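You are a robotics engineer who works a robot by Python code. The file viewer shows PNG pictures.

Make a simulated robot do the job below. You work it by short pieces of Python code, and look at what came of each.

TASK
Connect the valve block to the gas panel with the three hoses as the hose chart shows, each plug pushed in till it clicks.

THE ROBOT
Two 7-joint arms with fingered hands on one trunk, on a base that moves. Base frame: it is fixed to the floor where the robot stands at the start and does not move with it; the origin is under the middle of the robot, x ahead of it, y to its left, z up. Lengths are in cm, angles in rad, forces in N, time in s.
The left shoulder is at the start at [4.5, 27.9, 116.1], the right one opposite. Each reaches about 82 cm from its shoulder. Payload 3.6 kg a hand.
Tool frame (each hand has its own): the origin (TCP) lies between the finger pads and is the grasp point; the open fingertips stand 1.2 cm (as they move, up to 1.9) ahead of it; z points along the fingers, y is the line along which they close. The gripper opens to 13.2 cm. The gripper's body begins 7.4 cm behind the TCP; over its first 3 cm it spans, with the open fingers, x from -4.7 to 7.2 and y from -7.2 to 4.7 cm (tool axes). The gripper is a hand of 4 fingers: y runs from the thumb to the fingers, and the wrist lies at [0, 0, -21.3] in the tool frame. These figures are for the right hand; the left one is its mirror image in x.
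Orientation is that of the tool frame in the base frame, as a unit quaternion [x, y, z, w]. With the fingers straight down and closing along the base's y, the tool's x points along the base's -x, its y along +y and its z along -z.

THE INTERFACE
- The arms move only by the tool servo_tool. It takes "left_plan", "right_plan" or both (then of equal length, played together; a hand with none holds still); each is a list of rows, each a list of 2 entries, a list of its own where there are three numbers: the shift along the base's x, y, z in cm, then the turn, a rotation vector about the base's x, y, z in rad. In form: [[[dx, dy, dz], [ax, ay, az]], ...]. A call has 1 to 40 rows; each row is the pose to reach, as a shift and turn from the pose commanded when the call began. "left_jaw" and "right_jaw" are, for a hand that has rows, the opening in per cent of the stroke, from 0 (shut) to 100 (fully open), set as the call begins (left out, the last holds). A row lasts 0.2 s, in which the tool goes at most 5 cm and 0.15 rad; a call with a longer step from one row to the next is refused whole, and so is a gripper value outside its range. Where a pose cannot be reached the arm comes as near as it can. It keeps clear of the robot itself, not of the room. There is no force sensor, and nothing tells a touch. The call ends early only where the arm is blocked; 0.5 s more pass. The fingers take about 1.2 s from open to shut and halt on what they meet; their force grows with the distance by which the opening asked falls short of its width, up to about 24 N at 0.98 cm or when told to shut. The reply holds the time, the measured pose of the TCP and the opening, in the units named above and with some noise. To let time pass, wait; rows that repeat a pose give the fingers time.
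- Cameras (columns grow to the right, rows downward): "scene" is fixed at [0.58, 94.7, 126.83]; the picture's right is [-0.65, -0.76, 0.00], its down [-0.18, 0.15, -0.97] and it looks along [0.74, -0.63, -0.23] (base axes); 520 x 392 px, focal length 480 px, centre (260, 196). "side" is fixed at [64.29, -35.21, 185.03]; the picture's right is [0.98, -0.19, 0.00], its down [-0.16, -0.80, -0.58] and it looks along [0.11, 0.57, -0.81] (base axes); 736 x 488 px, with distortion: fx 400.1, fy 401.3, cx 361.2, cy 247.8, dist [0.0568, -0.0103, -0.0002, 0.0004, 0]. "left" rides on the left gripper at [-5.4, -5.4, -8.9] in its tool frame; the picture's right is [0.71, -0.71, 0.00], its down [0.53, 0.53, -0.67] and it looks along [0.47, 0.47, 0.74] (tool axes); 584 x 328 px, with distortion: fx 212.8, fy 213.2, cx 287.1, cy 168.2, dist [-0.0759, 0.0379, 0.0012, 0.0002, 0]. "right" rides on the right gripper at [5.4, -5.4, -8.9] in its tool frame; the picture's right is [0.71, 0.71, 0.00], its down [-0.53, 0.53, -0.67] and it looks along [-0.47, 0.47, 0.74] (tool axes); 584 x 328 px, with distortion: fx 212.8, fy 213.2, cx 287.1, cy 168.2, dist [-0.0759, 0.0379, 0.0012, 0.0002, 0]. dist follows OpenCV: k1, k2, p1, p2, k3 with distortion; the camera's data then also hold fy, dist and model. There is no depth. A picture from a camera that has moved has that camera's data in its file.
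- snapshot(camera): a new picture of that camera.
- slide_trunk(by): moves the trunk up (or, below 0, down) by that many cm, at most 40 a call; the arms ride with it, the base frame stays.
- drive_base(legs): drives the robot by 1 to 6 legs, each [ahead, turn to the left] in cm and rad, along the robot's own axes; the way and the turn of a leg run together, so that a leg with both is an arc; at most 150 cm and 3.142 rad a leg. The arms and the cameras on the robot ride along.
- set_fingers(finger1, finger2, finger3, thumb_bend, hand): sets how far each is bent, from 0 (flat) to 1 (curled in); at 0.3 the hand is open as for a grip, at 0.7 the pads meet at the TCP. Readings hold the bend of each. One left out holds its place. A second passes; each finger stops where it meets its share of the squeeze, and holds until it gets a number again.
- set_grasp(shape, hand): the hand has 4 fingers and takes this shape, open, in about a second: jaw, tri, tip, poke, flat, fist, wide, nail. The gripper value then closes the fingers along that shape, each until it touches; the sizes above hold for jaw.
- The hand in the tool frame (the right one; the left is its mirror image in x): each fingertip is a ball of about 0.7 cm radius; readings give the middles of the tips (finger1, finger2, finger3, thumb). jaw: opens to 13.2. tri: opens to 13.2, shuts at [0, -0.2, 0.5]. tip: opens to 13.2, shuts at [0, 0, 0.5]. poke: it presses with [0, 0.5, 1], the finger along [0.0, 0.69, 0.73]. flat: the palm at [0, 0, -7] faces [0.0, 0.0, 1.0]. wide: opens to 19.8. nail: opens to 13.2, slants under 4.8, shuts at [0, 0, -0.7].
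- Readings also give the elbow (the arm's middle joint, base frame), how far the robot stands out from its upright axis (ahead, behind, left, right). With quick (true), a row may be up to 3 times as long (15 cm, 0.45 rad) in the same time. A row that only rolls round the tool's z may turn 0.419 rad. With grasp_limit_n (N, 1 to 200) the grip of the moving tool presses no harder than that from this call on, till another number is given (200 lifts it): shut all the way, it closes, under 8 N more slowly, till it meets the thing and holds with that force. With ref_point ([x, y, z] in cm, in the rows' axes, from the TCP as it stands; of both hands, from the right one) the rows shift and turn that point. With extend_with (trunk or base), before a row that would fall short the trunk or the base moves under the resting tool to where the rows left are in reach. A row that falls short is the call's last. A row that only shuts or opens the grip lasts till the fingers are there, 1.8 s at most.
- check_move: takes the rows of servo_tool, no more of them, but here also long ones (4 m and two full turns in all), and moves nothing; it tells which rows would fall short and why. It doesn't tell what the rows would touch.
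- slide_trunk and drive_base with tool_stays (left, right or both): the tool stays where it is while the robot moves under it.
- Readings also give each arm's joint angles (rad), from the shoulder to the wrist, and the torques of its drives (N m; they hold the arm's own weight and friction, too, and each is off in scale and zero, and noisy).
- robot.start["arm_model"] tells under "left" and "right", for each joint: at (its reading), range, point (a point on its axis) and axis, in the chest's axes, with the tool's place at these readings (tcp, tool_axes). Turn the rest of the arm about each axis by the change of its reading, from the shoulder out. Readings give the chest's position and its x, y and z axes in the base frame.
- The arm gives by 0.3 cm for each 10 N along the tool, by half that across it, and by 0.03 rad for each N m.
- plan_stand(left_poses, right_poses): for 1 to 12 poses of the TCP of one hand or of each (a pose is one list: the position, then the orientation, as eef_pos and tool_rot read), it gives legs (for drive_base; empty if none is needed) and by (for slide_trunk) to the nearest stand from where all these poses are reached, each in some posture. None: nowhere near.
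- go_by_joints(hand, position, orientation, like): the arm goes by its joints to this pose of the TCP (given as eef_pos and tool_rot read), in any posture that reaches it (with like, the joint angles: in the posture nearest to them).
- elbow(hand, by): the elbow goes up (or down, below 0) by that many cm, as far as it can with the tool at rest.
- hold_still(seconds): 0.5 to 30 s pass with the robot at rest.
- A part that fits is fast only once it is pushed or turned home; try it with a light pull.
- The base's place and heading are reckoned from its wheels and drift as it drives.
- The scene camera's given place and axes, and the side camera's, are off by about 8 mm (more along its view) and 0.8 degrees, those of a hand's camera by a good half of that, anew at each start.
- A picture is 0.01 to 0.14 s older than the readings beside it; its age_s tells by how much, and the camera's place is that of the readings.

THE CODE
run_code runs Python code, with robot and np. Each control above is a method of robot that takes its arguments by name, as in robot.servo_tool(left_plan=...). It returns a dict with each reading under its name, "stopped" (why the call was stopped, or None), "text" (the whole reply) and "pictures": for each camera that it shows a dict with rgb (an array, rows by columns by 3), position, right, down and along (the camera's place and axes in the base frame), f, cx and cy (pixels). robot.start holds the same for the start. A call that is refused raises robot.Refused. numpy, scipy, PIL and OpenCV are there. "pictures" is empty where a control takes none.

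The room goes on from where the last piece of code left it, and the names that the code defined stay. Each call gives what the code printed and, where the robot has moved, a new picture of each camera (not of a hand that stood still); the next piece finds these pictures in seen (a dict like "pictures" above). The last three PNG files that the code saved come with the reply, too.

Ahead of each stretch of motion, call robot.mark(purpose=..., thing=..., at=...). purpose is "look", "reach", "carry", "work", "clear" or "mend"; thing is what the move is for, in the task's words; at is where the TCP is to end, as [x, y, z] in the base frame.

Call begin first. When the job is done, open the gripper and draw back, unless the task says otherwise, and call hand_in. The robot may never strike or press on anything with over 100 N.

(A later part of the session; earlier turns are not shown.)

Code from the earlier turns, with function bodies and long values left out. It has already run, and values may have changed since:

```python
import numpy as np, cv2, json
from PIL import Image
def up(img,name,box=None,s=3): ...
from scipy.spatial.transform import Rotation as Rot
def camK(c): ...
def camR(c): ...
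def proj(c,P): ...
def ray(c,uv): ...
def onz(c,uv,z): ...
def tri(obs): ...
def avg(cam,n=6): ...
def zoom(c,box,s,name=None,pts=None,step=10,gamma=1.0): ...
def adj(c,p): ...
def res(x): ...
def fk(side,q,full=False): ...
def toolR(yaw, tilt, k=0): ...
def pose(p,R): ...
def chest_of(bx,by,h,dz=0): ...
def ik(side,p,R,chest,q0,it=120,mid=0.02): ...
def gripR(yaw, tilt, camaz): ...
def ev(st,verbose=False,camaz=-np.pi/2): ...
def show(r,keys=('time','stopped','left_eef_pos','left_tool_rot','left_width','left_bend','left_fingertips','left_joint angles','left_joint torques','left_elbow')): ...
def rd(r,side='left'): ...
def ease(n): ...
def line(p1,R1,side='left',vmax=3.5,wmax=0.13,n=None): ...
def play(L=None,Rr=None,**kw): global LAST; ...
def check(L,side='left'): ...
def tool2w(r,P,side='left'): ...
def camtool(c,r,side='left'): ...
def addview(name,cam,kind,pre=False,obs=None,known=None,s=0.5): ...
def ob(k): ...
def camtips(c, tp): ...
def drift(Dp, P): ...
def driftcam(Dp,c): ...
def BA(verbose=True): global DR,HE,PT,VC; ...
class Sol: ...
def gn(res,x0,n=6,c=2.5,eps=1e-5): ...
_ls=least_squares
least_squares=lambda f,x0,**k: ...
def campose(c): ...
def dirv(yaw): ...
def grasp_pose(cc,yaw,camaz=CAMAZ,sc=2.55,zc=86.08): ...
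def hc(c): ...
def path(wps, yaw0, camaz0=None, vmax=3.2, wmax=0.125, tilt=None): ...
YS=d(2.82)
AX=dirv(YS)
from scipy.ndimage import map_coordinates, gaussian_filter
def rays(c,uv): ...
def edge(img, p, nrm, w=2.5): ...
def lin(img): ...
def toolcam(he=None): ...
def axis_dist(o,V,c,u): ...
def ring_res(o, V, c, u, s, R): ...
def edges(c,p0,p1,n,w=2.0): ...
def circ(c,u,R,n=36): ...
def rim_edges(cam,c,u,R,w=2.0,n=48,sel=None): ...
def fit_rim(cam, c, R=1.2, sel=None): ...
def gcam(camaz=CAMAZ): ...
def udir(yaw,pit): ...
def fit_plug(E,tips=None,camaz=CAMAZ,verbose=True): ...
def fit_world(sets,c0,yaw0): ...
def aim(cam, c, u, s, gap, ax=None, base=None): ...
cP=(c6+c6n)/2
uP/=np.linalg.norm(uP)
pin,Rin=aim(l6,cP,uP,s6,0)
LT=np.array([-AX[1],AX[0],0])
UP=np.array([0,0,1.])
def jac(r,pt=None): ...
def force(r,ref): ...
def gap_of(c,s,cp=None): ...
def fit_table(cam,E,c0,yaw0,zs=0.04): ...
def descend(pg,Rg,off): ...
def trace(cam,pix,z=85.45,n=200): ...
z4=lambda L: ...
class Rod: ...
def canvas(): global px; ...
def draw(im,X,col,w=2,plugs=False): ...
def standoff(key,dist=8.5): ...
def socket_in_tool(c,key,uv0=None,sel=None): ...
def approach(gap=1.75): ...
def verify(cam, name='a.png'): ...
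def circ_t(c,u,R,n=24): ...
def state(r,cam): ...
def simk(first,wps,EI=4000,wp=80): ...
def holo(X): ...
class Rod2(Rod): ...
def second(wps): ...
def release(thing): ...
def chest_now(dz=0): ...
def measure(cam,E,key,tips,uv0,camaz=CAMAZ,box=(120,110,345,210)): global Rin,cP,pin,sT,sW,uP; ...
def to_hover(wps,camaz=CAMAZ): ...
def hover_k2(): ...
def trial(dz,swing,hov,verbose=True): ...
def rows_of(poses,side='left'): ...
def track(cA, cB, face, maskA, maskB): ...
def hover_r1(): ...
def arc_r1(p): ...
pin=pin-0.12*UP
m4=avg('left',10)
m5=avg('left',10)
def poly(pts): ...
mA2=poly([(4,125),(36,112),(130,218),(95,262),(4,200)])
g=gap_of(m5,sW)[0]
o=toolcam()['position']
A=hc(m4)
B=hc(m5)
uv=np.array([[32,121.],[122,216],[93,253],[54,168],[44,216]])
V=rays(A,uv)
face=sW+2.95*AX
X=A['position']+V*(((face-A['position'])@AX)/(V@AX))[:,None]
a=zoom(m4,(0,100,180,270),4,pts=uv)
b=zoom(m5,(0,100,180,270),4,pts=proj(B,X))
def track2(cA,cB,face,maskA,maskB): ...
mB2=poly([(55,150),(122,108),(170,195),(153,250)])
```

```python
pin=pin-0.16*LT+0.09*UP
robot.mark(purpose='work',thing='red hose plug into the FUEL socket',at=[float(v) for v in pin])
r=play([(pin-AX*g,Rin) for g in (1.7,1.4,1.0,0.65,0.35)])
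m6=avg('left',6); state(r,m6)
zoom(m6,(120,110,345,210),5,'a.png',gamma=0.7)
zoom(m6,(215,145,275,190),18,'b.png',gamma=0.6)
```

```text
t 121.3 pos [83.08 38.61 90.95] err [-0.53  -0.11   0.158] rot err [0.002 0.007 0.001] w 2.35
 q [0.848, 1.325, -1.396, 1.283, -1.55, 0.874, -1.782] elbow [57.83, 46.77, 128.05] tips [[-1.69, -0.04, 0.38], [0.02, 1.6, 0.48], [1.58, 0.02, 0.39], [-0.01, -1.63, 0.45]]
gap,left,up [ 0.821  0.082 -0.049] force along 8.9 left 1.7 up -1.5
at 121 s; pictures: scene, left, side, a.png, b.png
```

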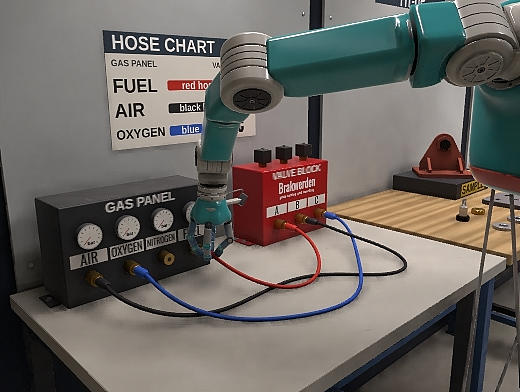

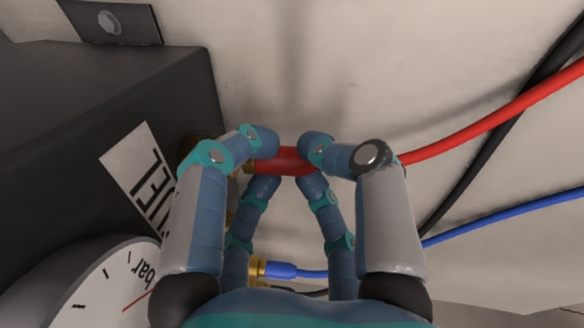

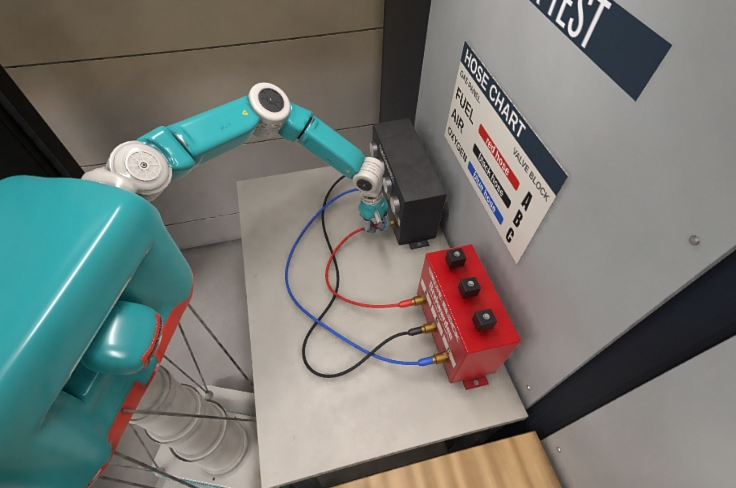

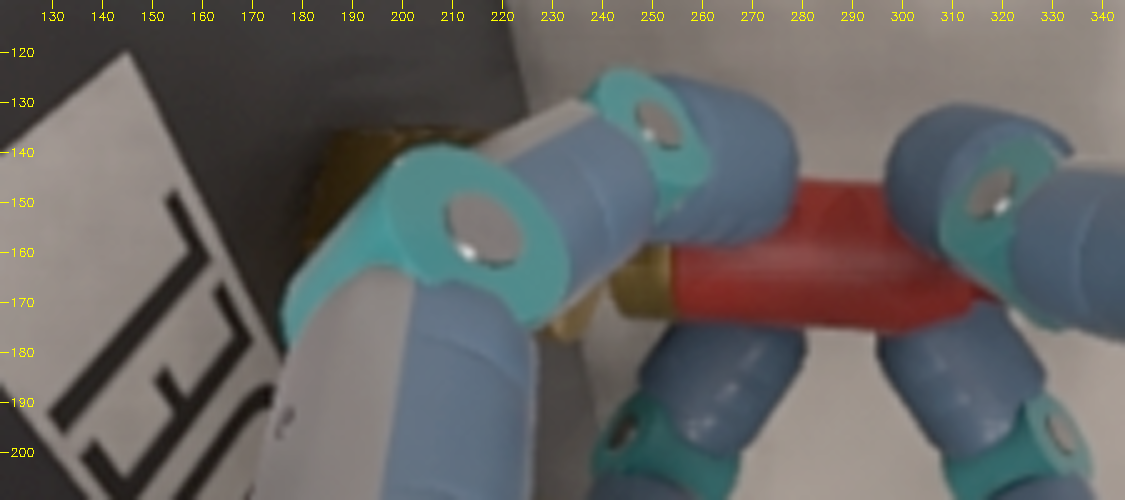

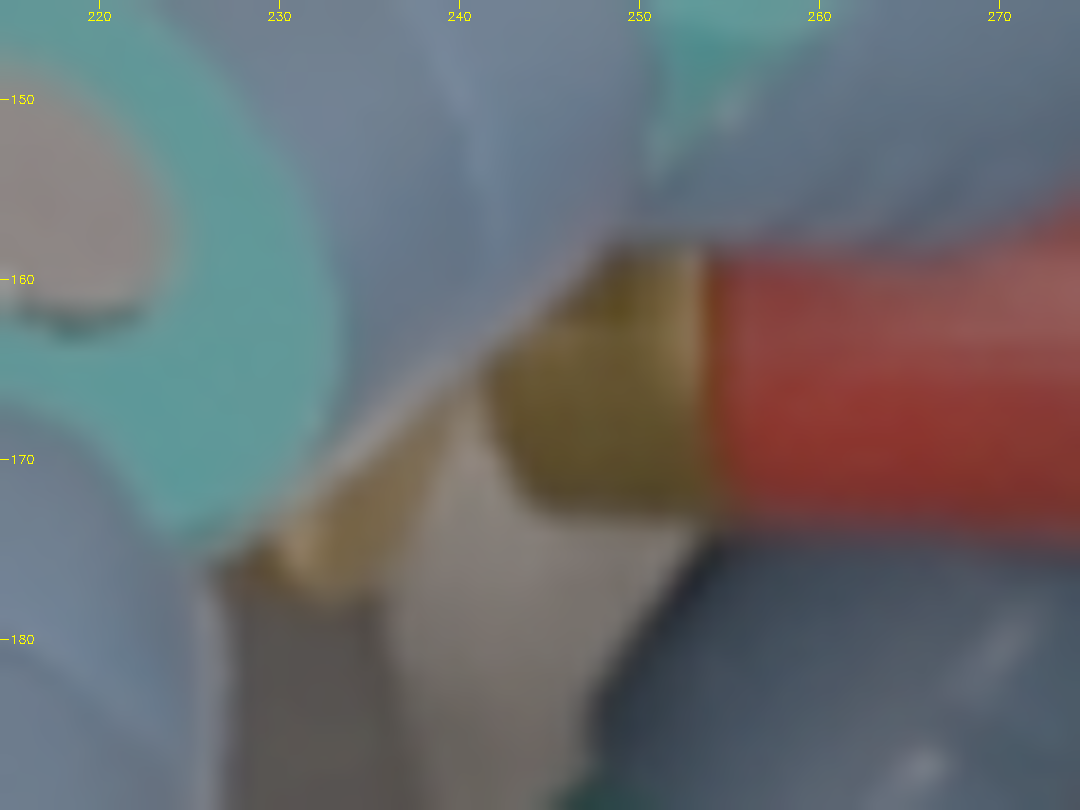

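```python
r=play([(pin-AX*g,Rin) for g in (-0.05,-0.45,-0.85,-1.15)])
m7=avg('left',6); state(r,m7)
zoom(m7,(215,145,275,190),18,'b.png',gamma=0.6)
```

```text
t 122.5 pos [83.72 38.68 91.08] err [-1.388 -0.114  0.288] rot err [0.001 0.023 0.001] w 2.35
 q [0.857, 1.288, -1.388, 1.211, -1.52, 0.906, -1.834] elbow [58.28, 46.35, 127.41] tips [[-1.69, -0.04, 0.38], [0.02, 1.65, 0.41], [1.58, 0.02, 0.39], [-0.01, -1.63, 0.45]]
gap,left,up [ 0.155  0.1   -0.015] force along 25.6 left 2.3 up -4.0
at 122 s; pictures: scene, left, side, b.png
```

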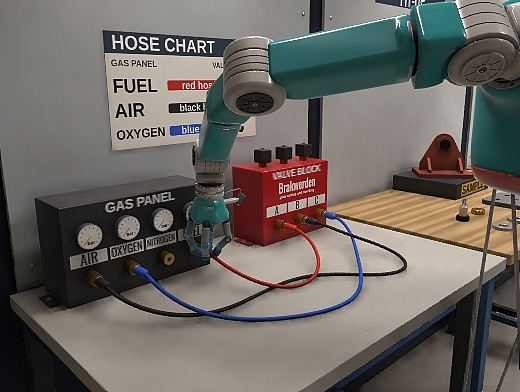

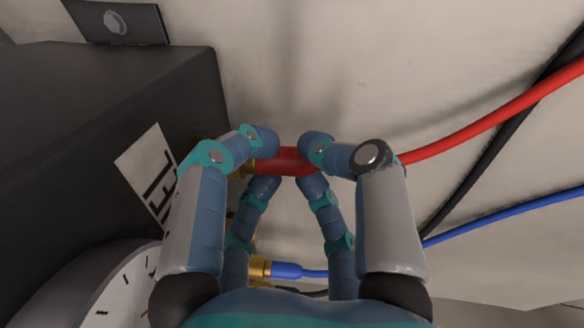

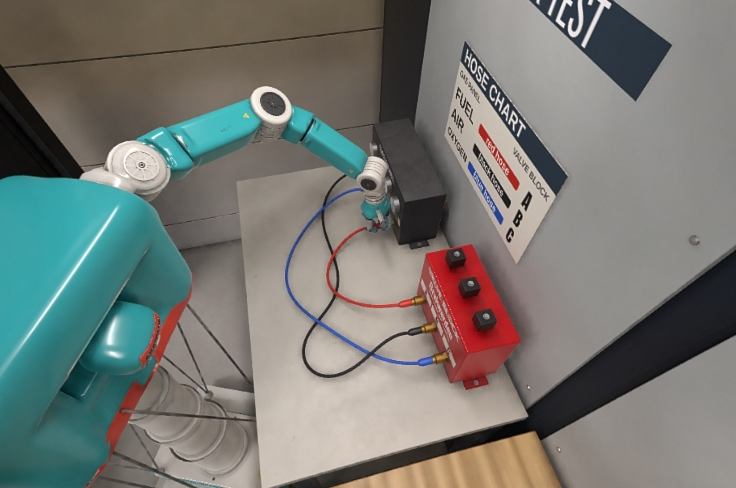

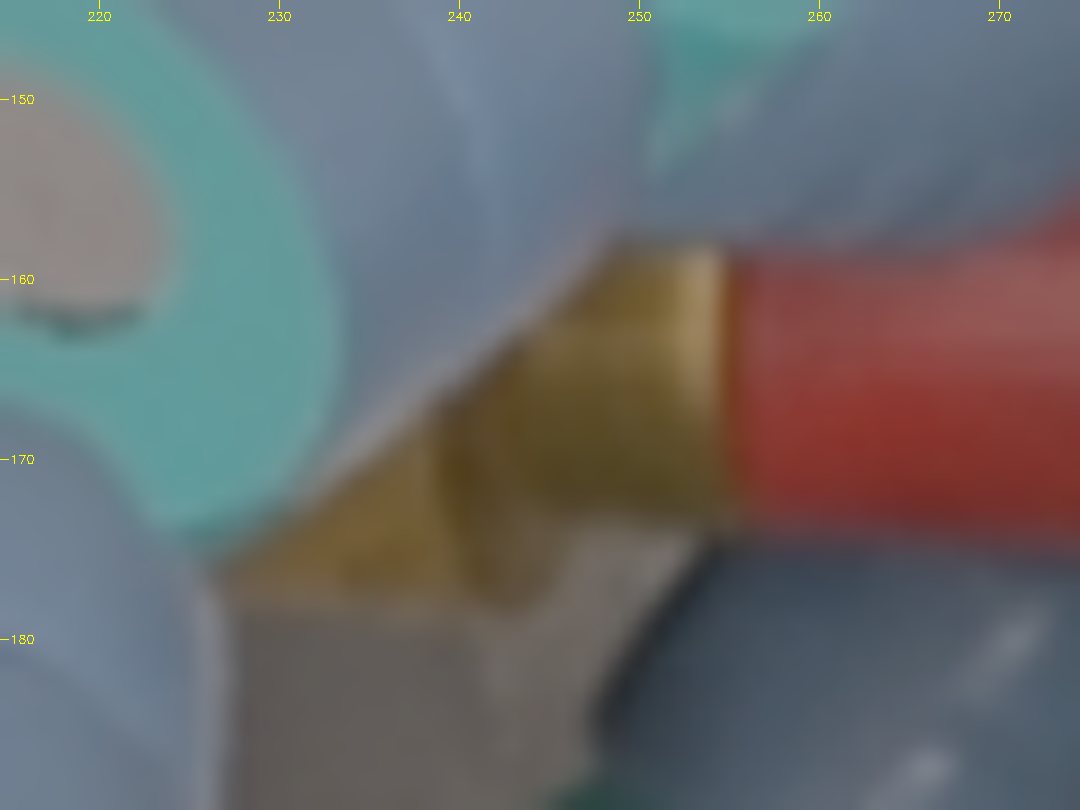

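```python
r=play([(pin-AX*g,Rin) for g in (-0.5,0.1,0.5,0.78)])
m9=avg('left',8); state(r,m9)
zoom(m9,(215,145,275,190),18,'b.png',gamma=0.6)
```

```text
t 123.6 pos [83.47 38.64 91.19] err [ 0.29  -0.059  0.398] rot err [ 0.004 -0.004  0.005] w 2.32
 q [0.848, 1.33, -1.391, 1.293, -1.566, 0.867, -1.768] elbow [57.75, 46.94, 128.04] tips [[-1.69, 0.04, 0.55], [-0.09, 1.71, 0.49], [1.58, 0.02, 0.39], [-0.01, -1.54, 0.38]]
gap,left,up [ 0.348  0.052 -0.224] force along -9.7 left -1.0 up 2.8
at 124 s; pictures: scene, right, side, b.png
```

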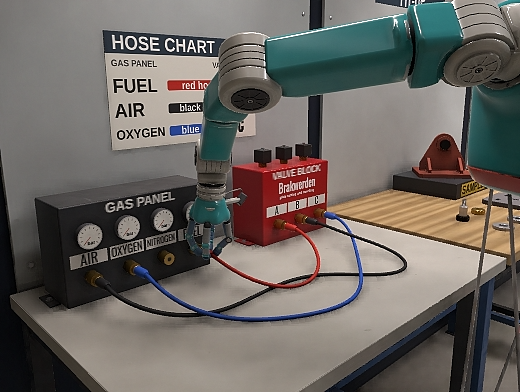

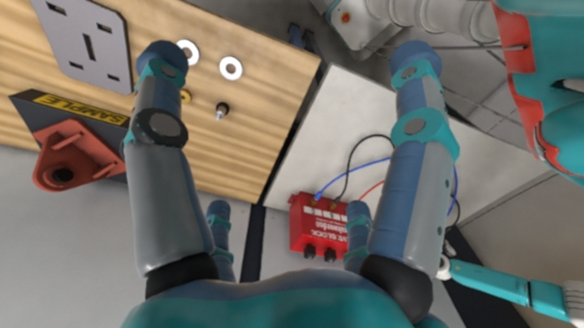

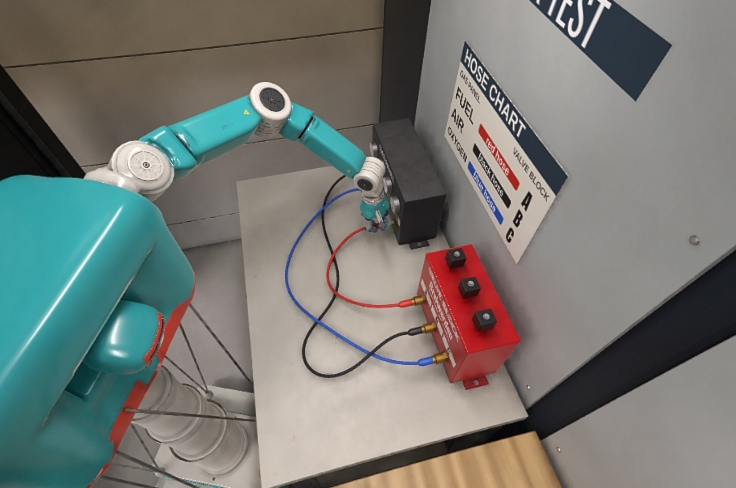

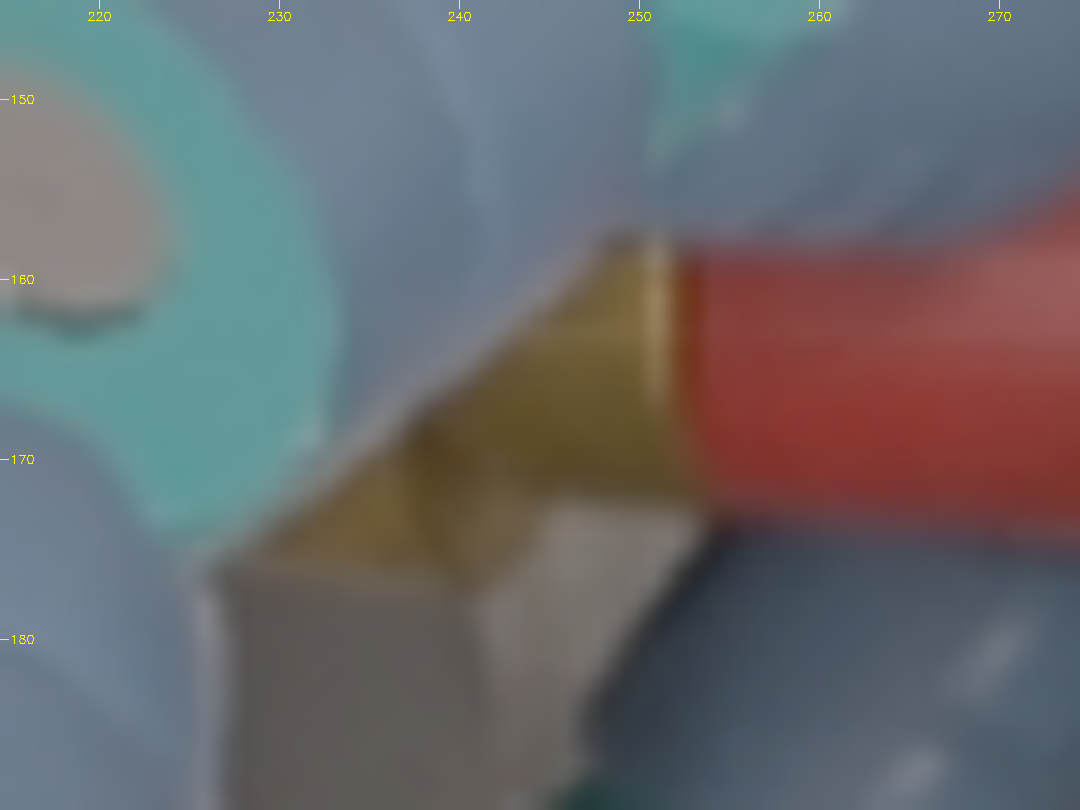

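```python
end=np.array([68,36,105.])
Pc=to_hover([(end,YS)]); r=check(Pc); assert 'every row' in r['text']
release('red hose plug in the FUEL socket')
robot.mark(purpose='clear',thing='red hose plug in the FUEL socket',at=[float(v) for v in end])
r=play(to_hover([(end,YS)]))
sd=avg('side',10); sc=avg('scene',10); lf=avg('left',6)
zoom(sc,(60,190,360,330),5,'a.png',gamma=0.75,step=50)
a=zoom(sd,(340,155,420,245),9,gamma=0.75,step=20); b=zoom(sd,(385,280,465,370),9,gamma=0.8,step=20)
Image.fromarray(np.hstack([a,b])).save('b.png')
```

```text
every row is in reach
left fingertips at the last pose, as now bent (base frame): [[69.1, 34.8, 104.8], [69.0, 37.2, 104.8], [66.8, 36.9, 104.7], [66.9, 34.8, 104.7]]
t 124.7 pos [83.41 38.51 91.04] err [-0.2   -0.21   0.248] rot err [ 0.003 -0.002  0.003] w 4.21
 q [0.85, 1.325, -1.391, 1.283, -1.557, 0.874, -1.778] elbow [57.57, 46.69, 128.2] tips [[-2.72, 0.01, 0.45], [-0.04, 2.84, 0.44], [2.6, 0.01, 0.49], [-0.01, -2.64, 0.55]]
t 127.5 pos [ 67.82  35.9  105.27] err [-0.18 -0.1   0.27] rot err [-0.001  0.    -0.003] w 4.11
 q [0.904, 1.88, -1.311, 2.168, -1.613, 1.016, -1.381] elbow [47.59, 53.41, 140.7] tips [[-2.68, 0.02, 0.62], [0.0, 2.7, 0.45], [2.65, 0.01, 0.48], [0.0, -2.68, 0.48]]
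at 128 s; pictures: scene, left, side, a.png, b.png
```

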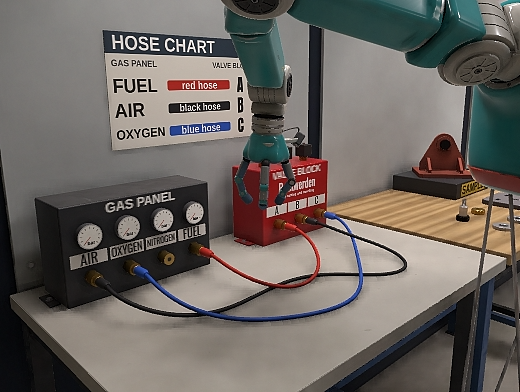

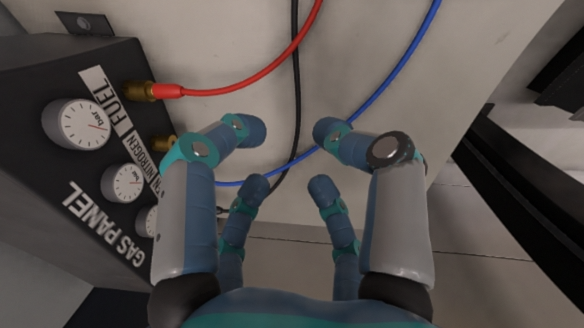

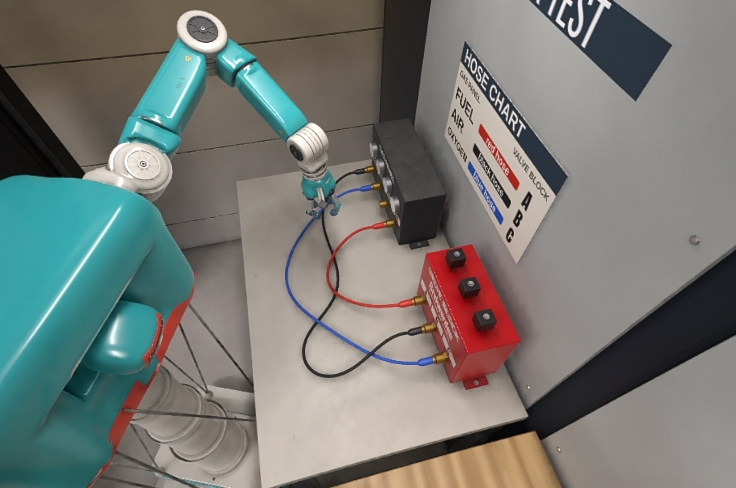

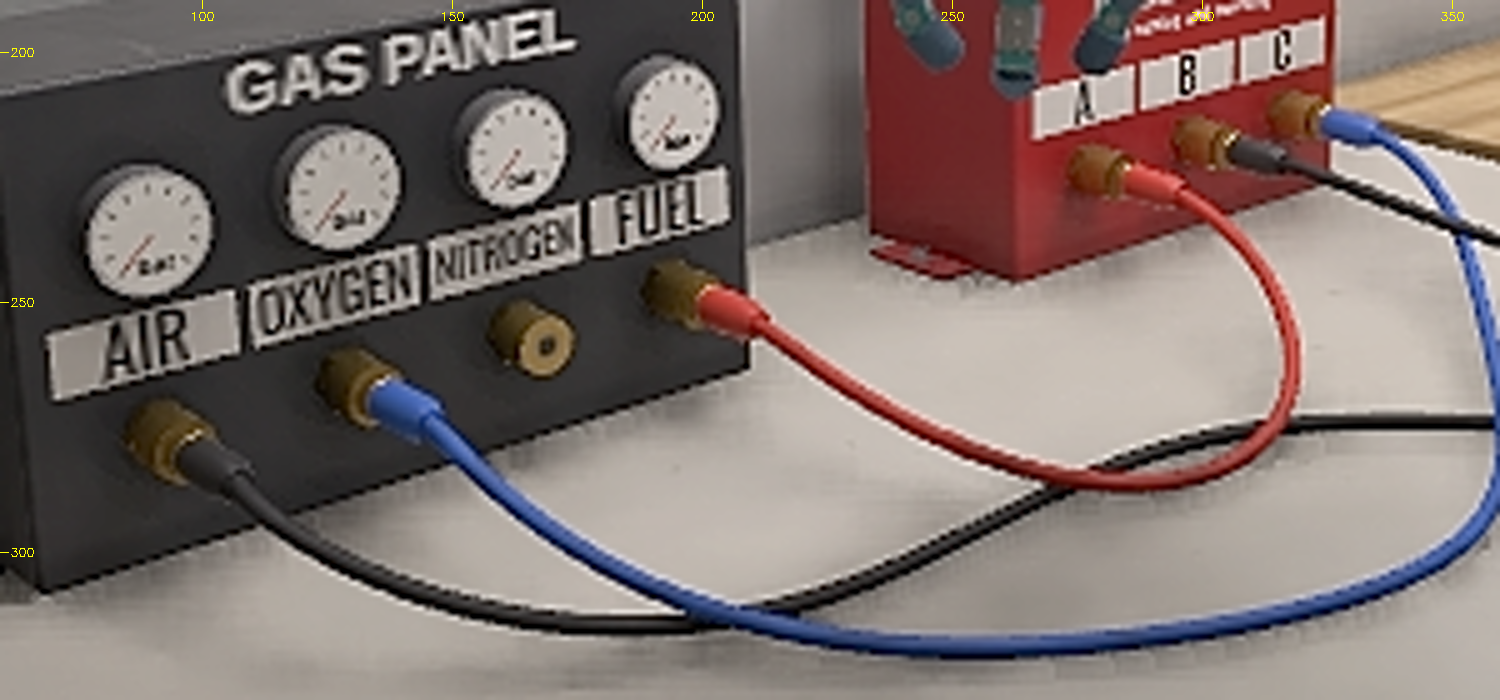

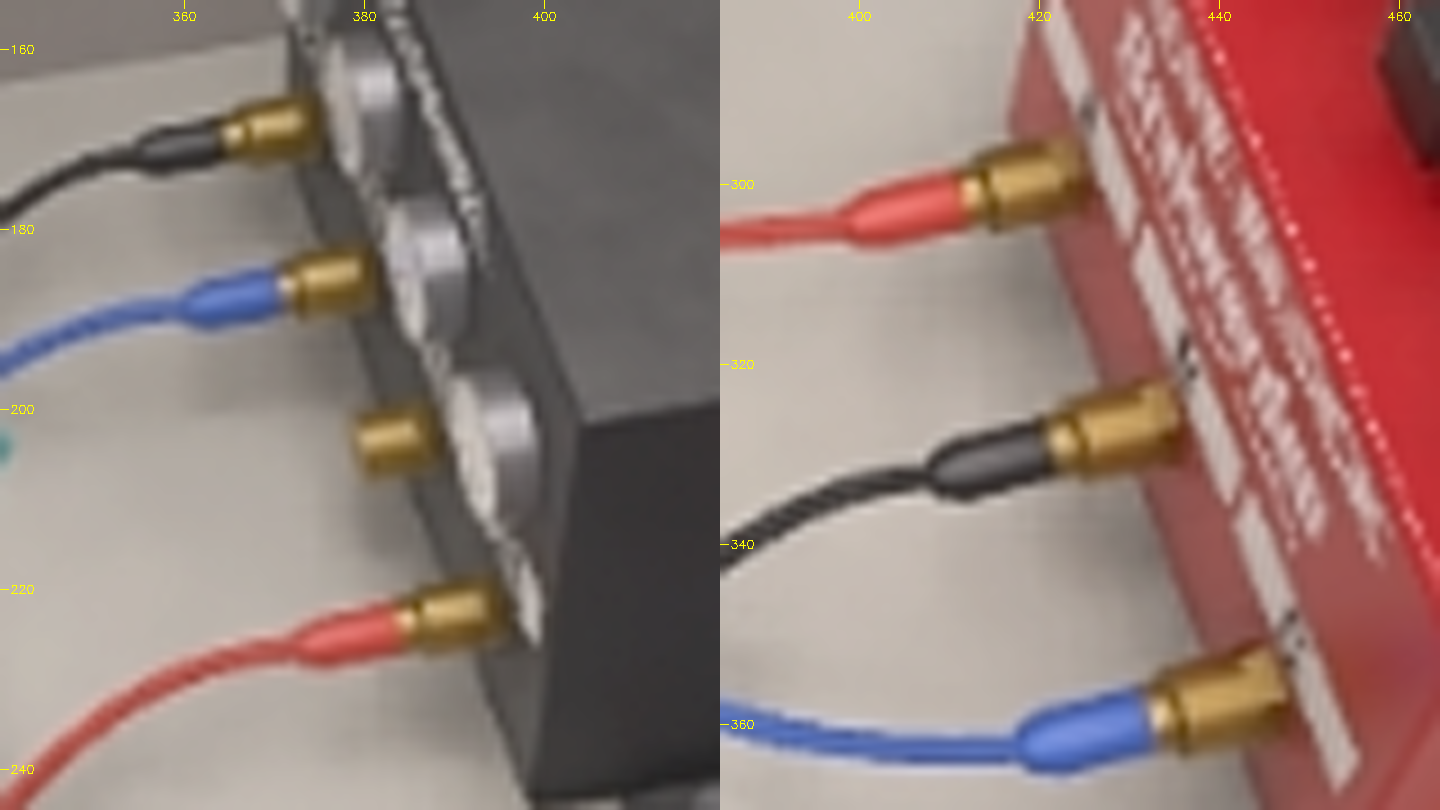

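Request:
hand_in()

```text
Handed in.
```

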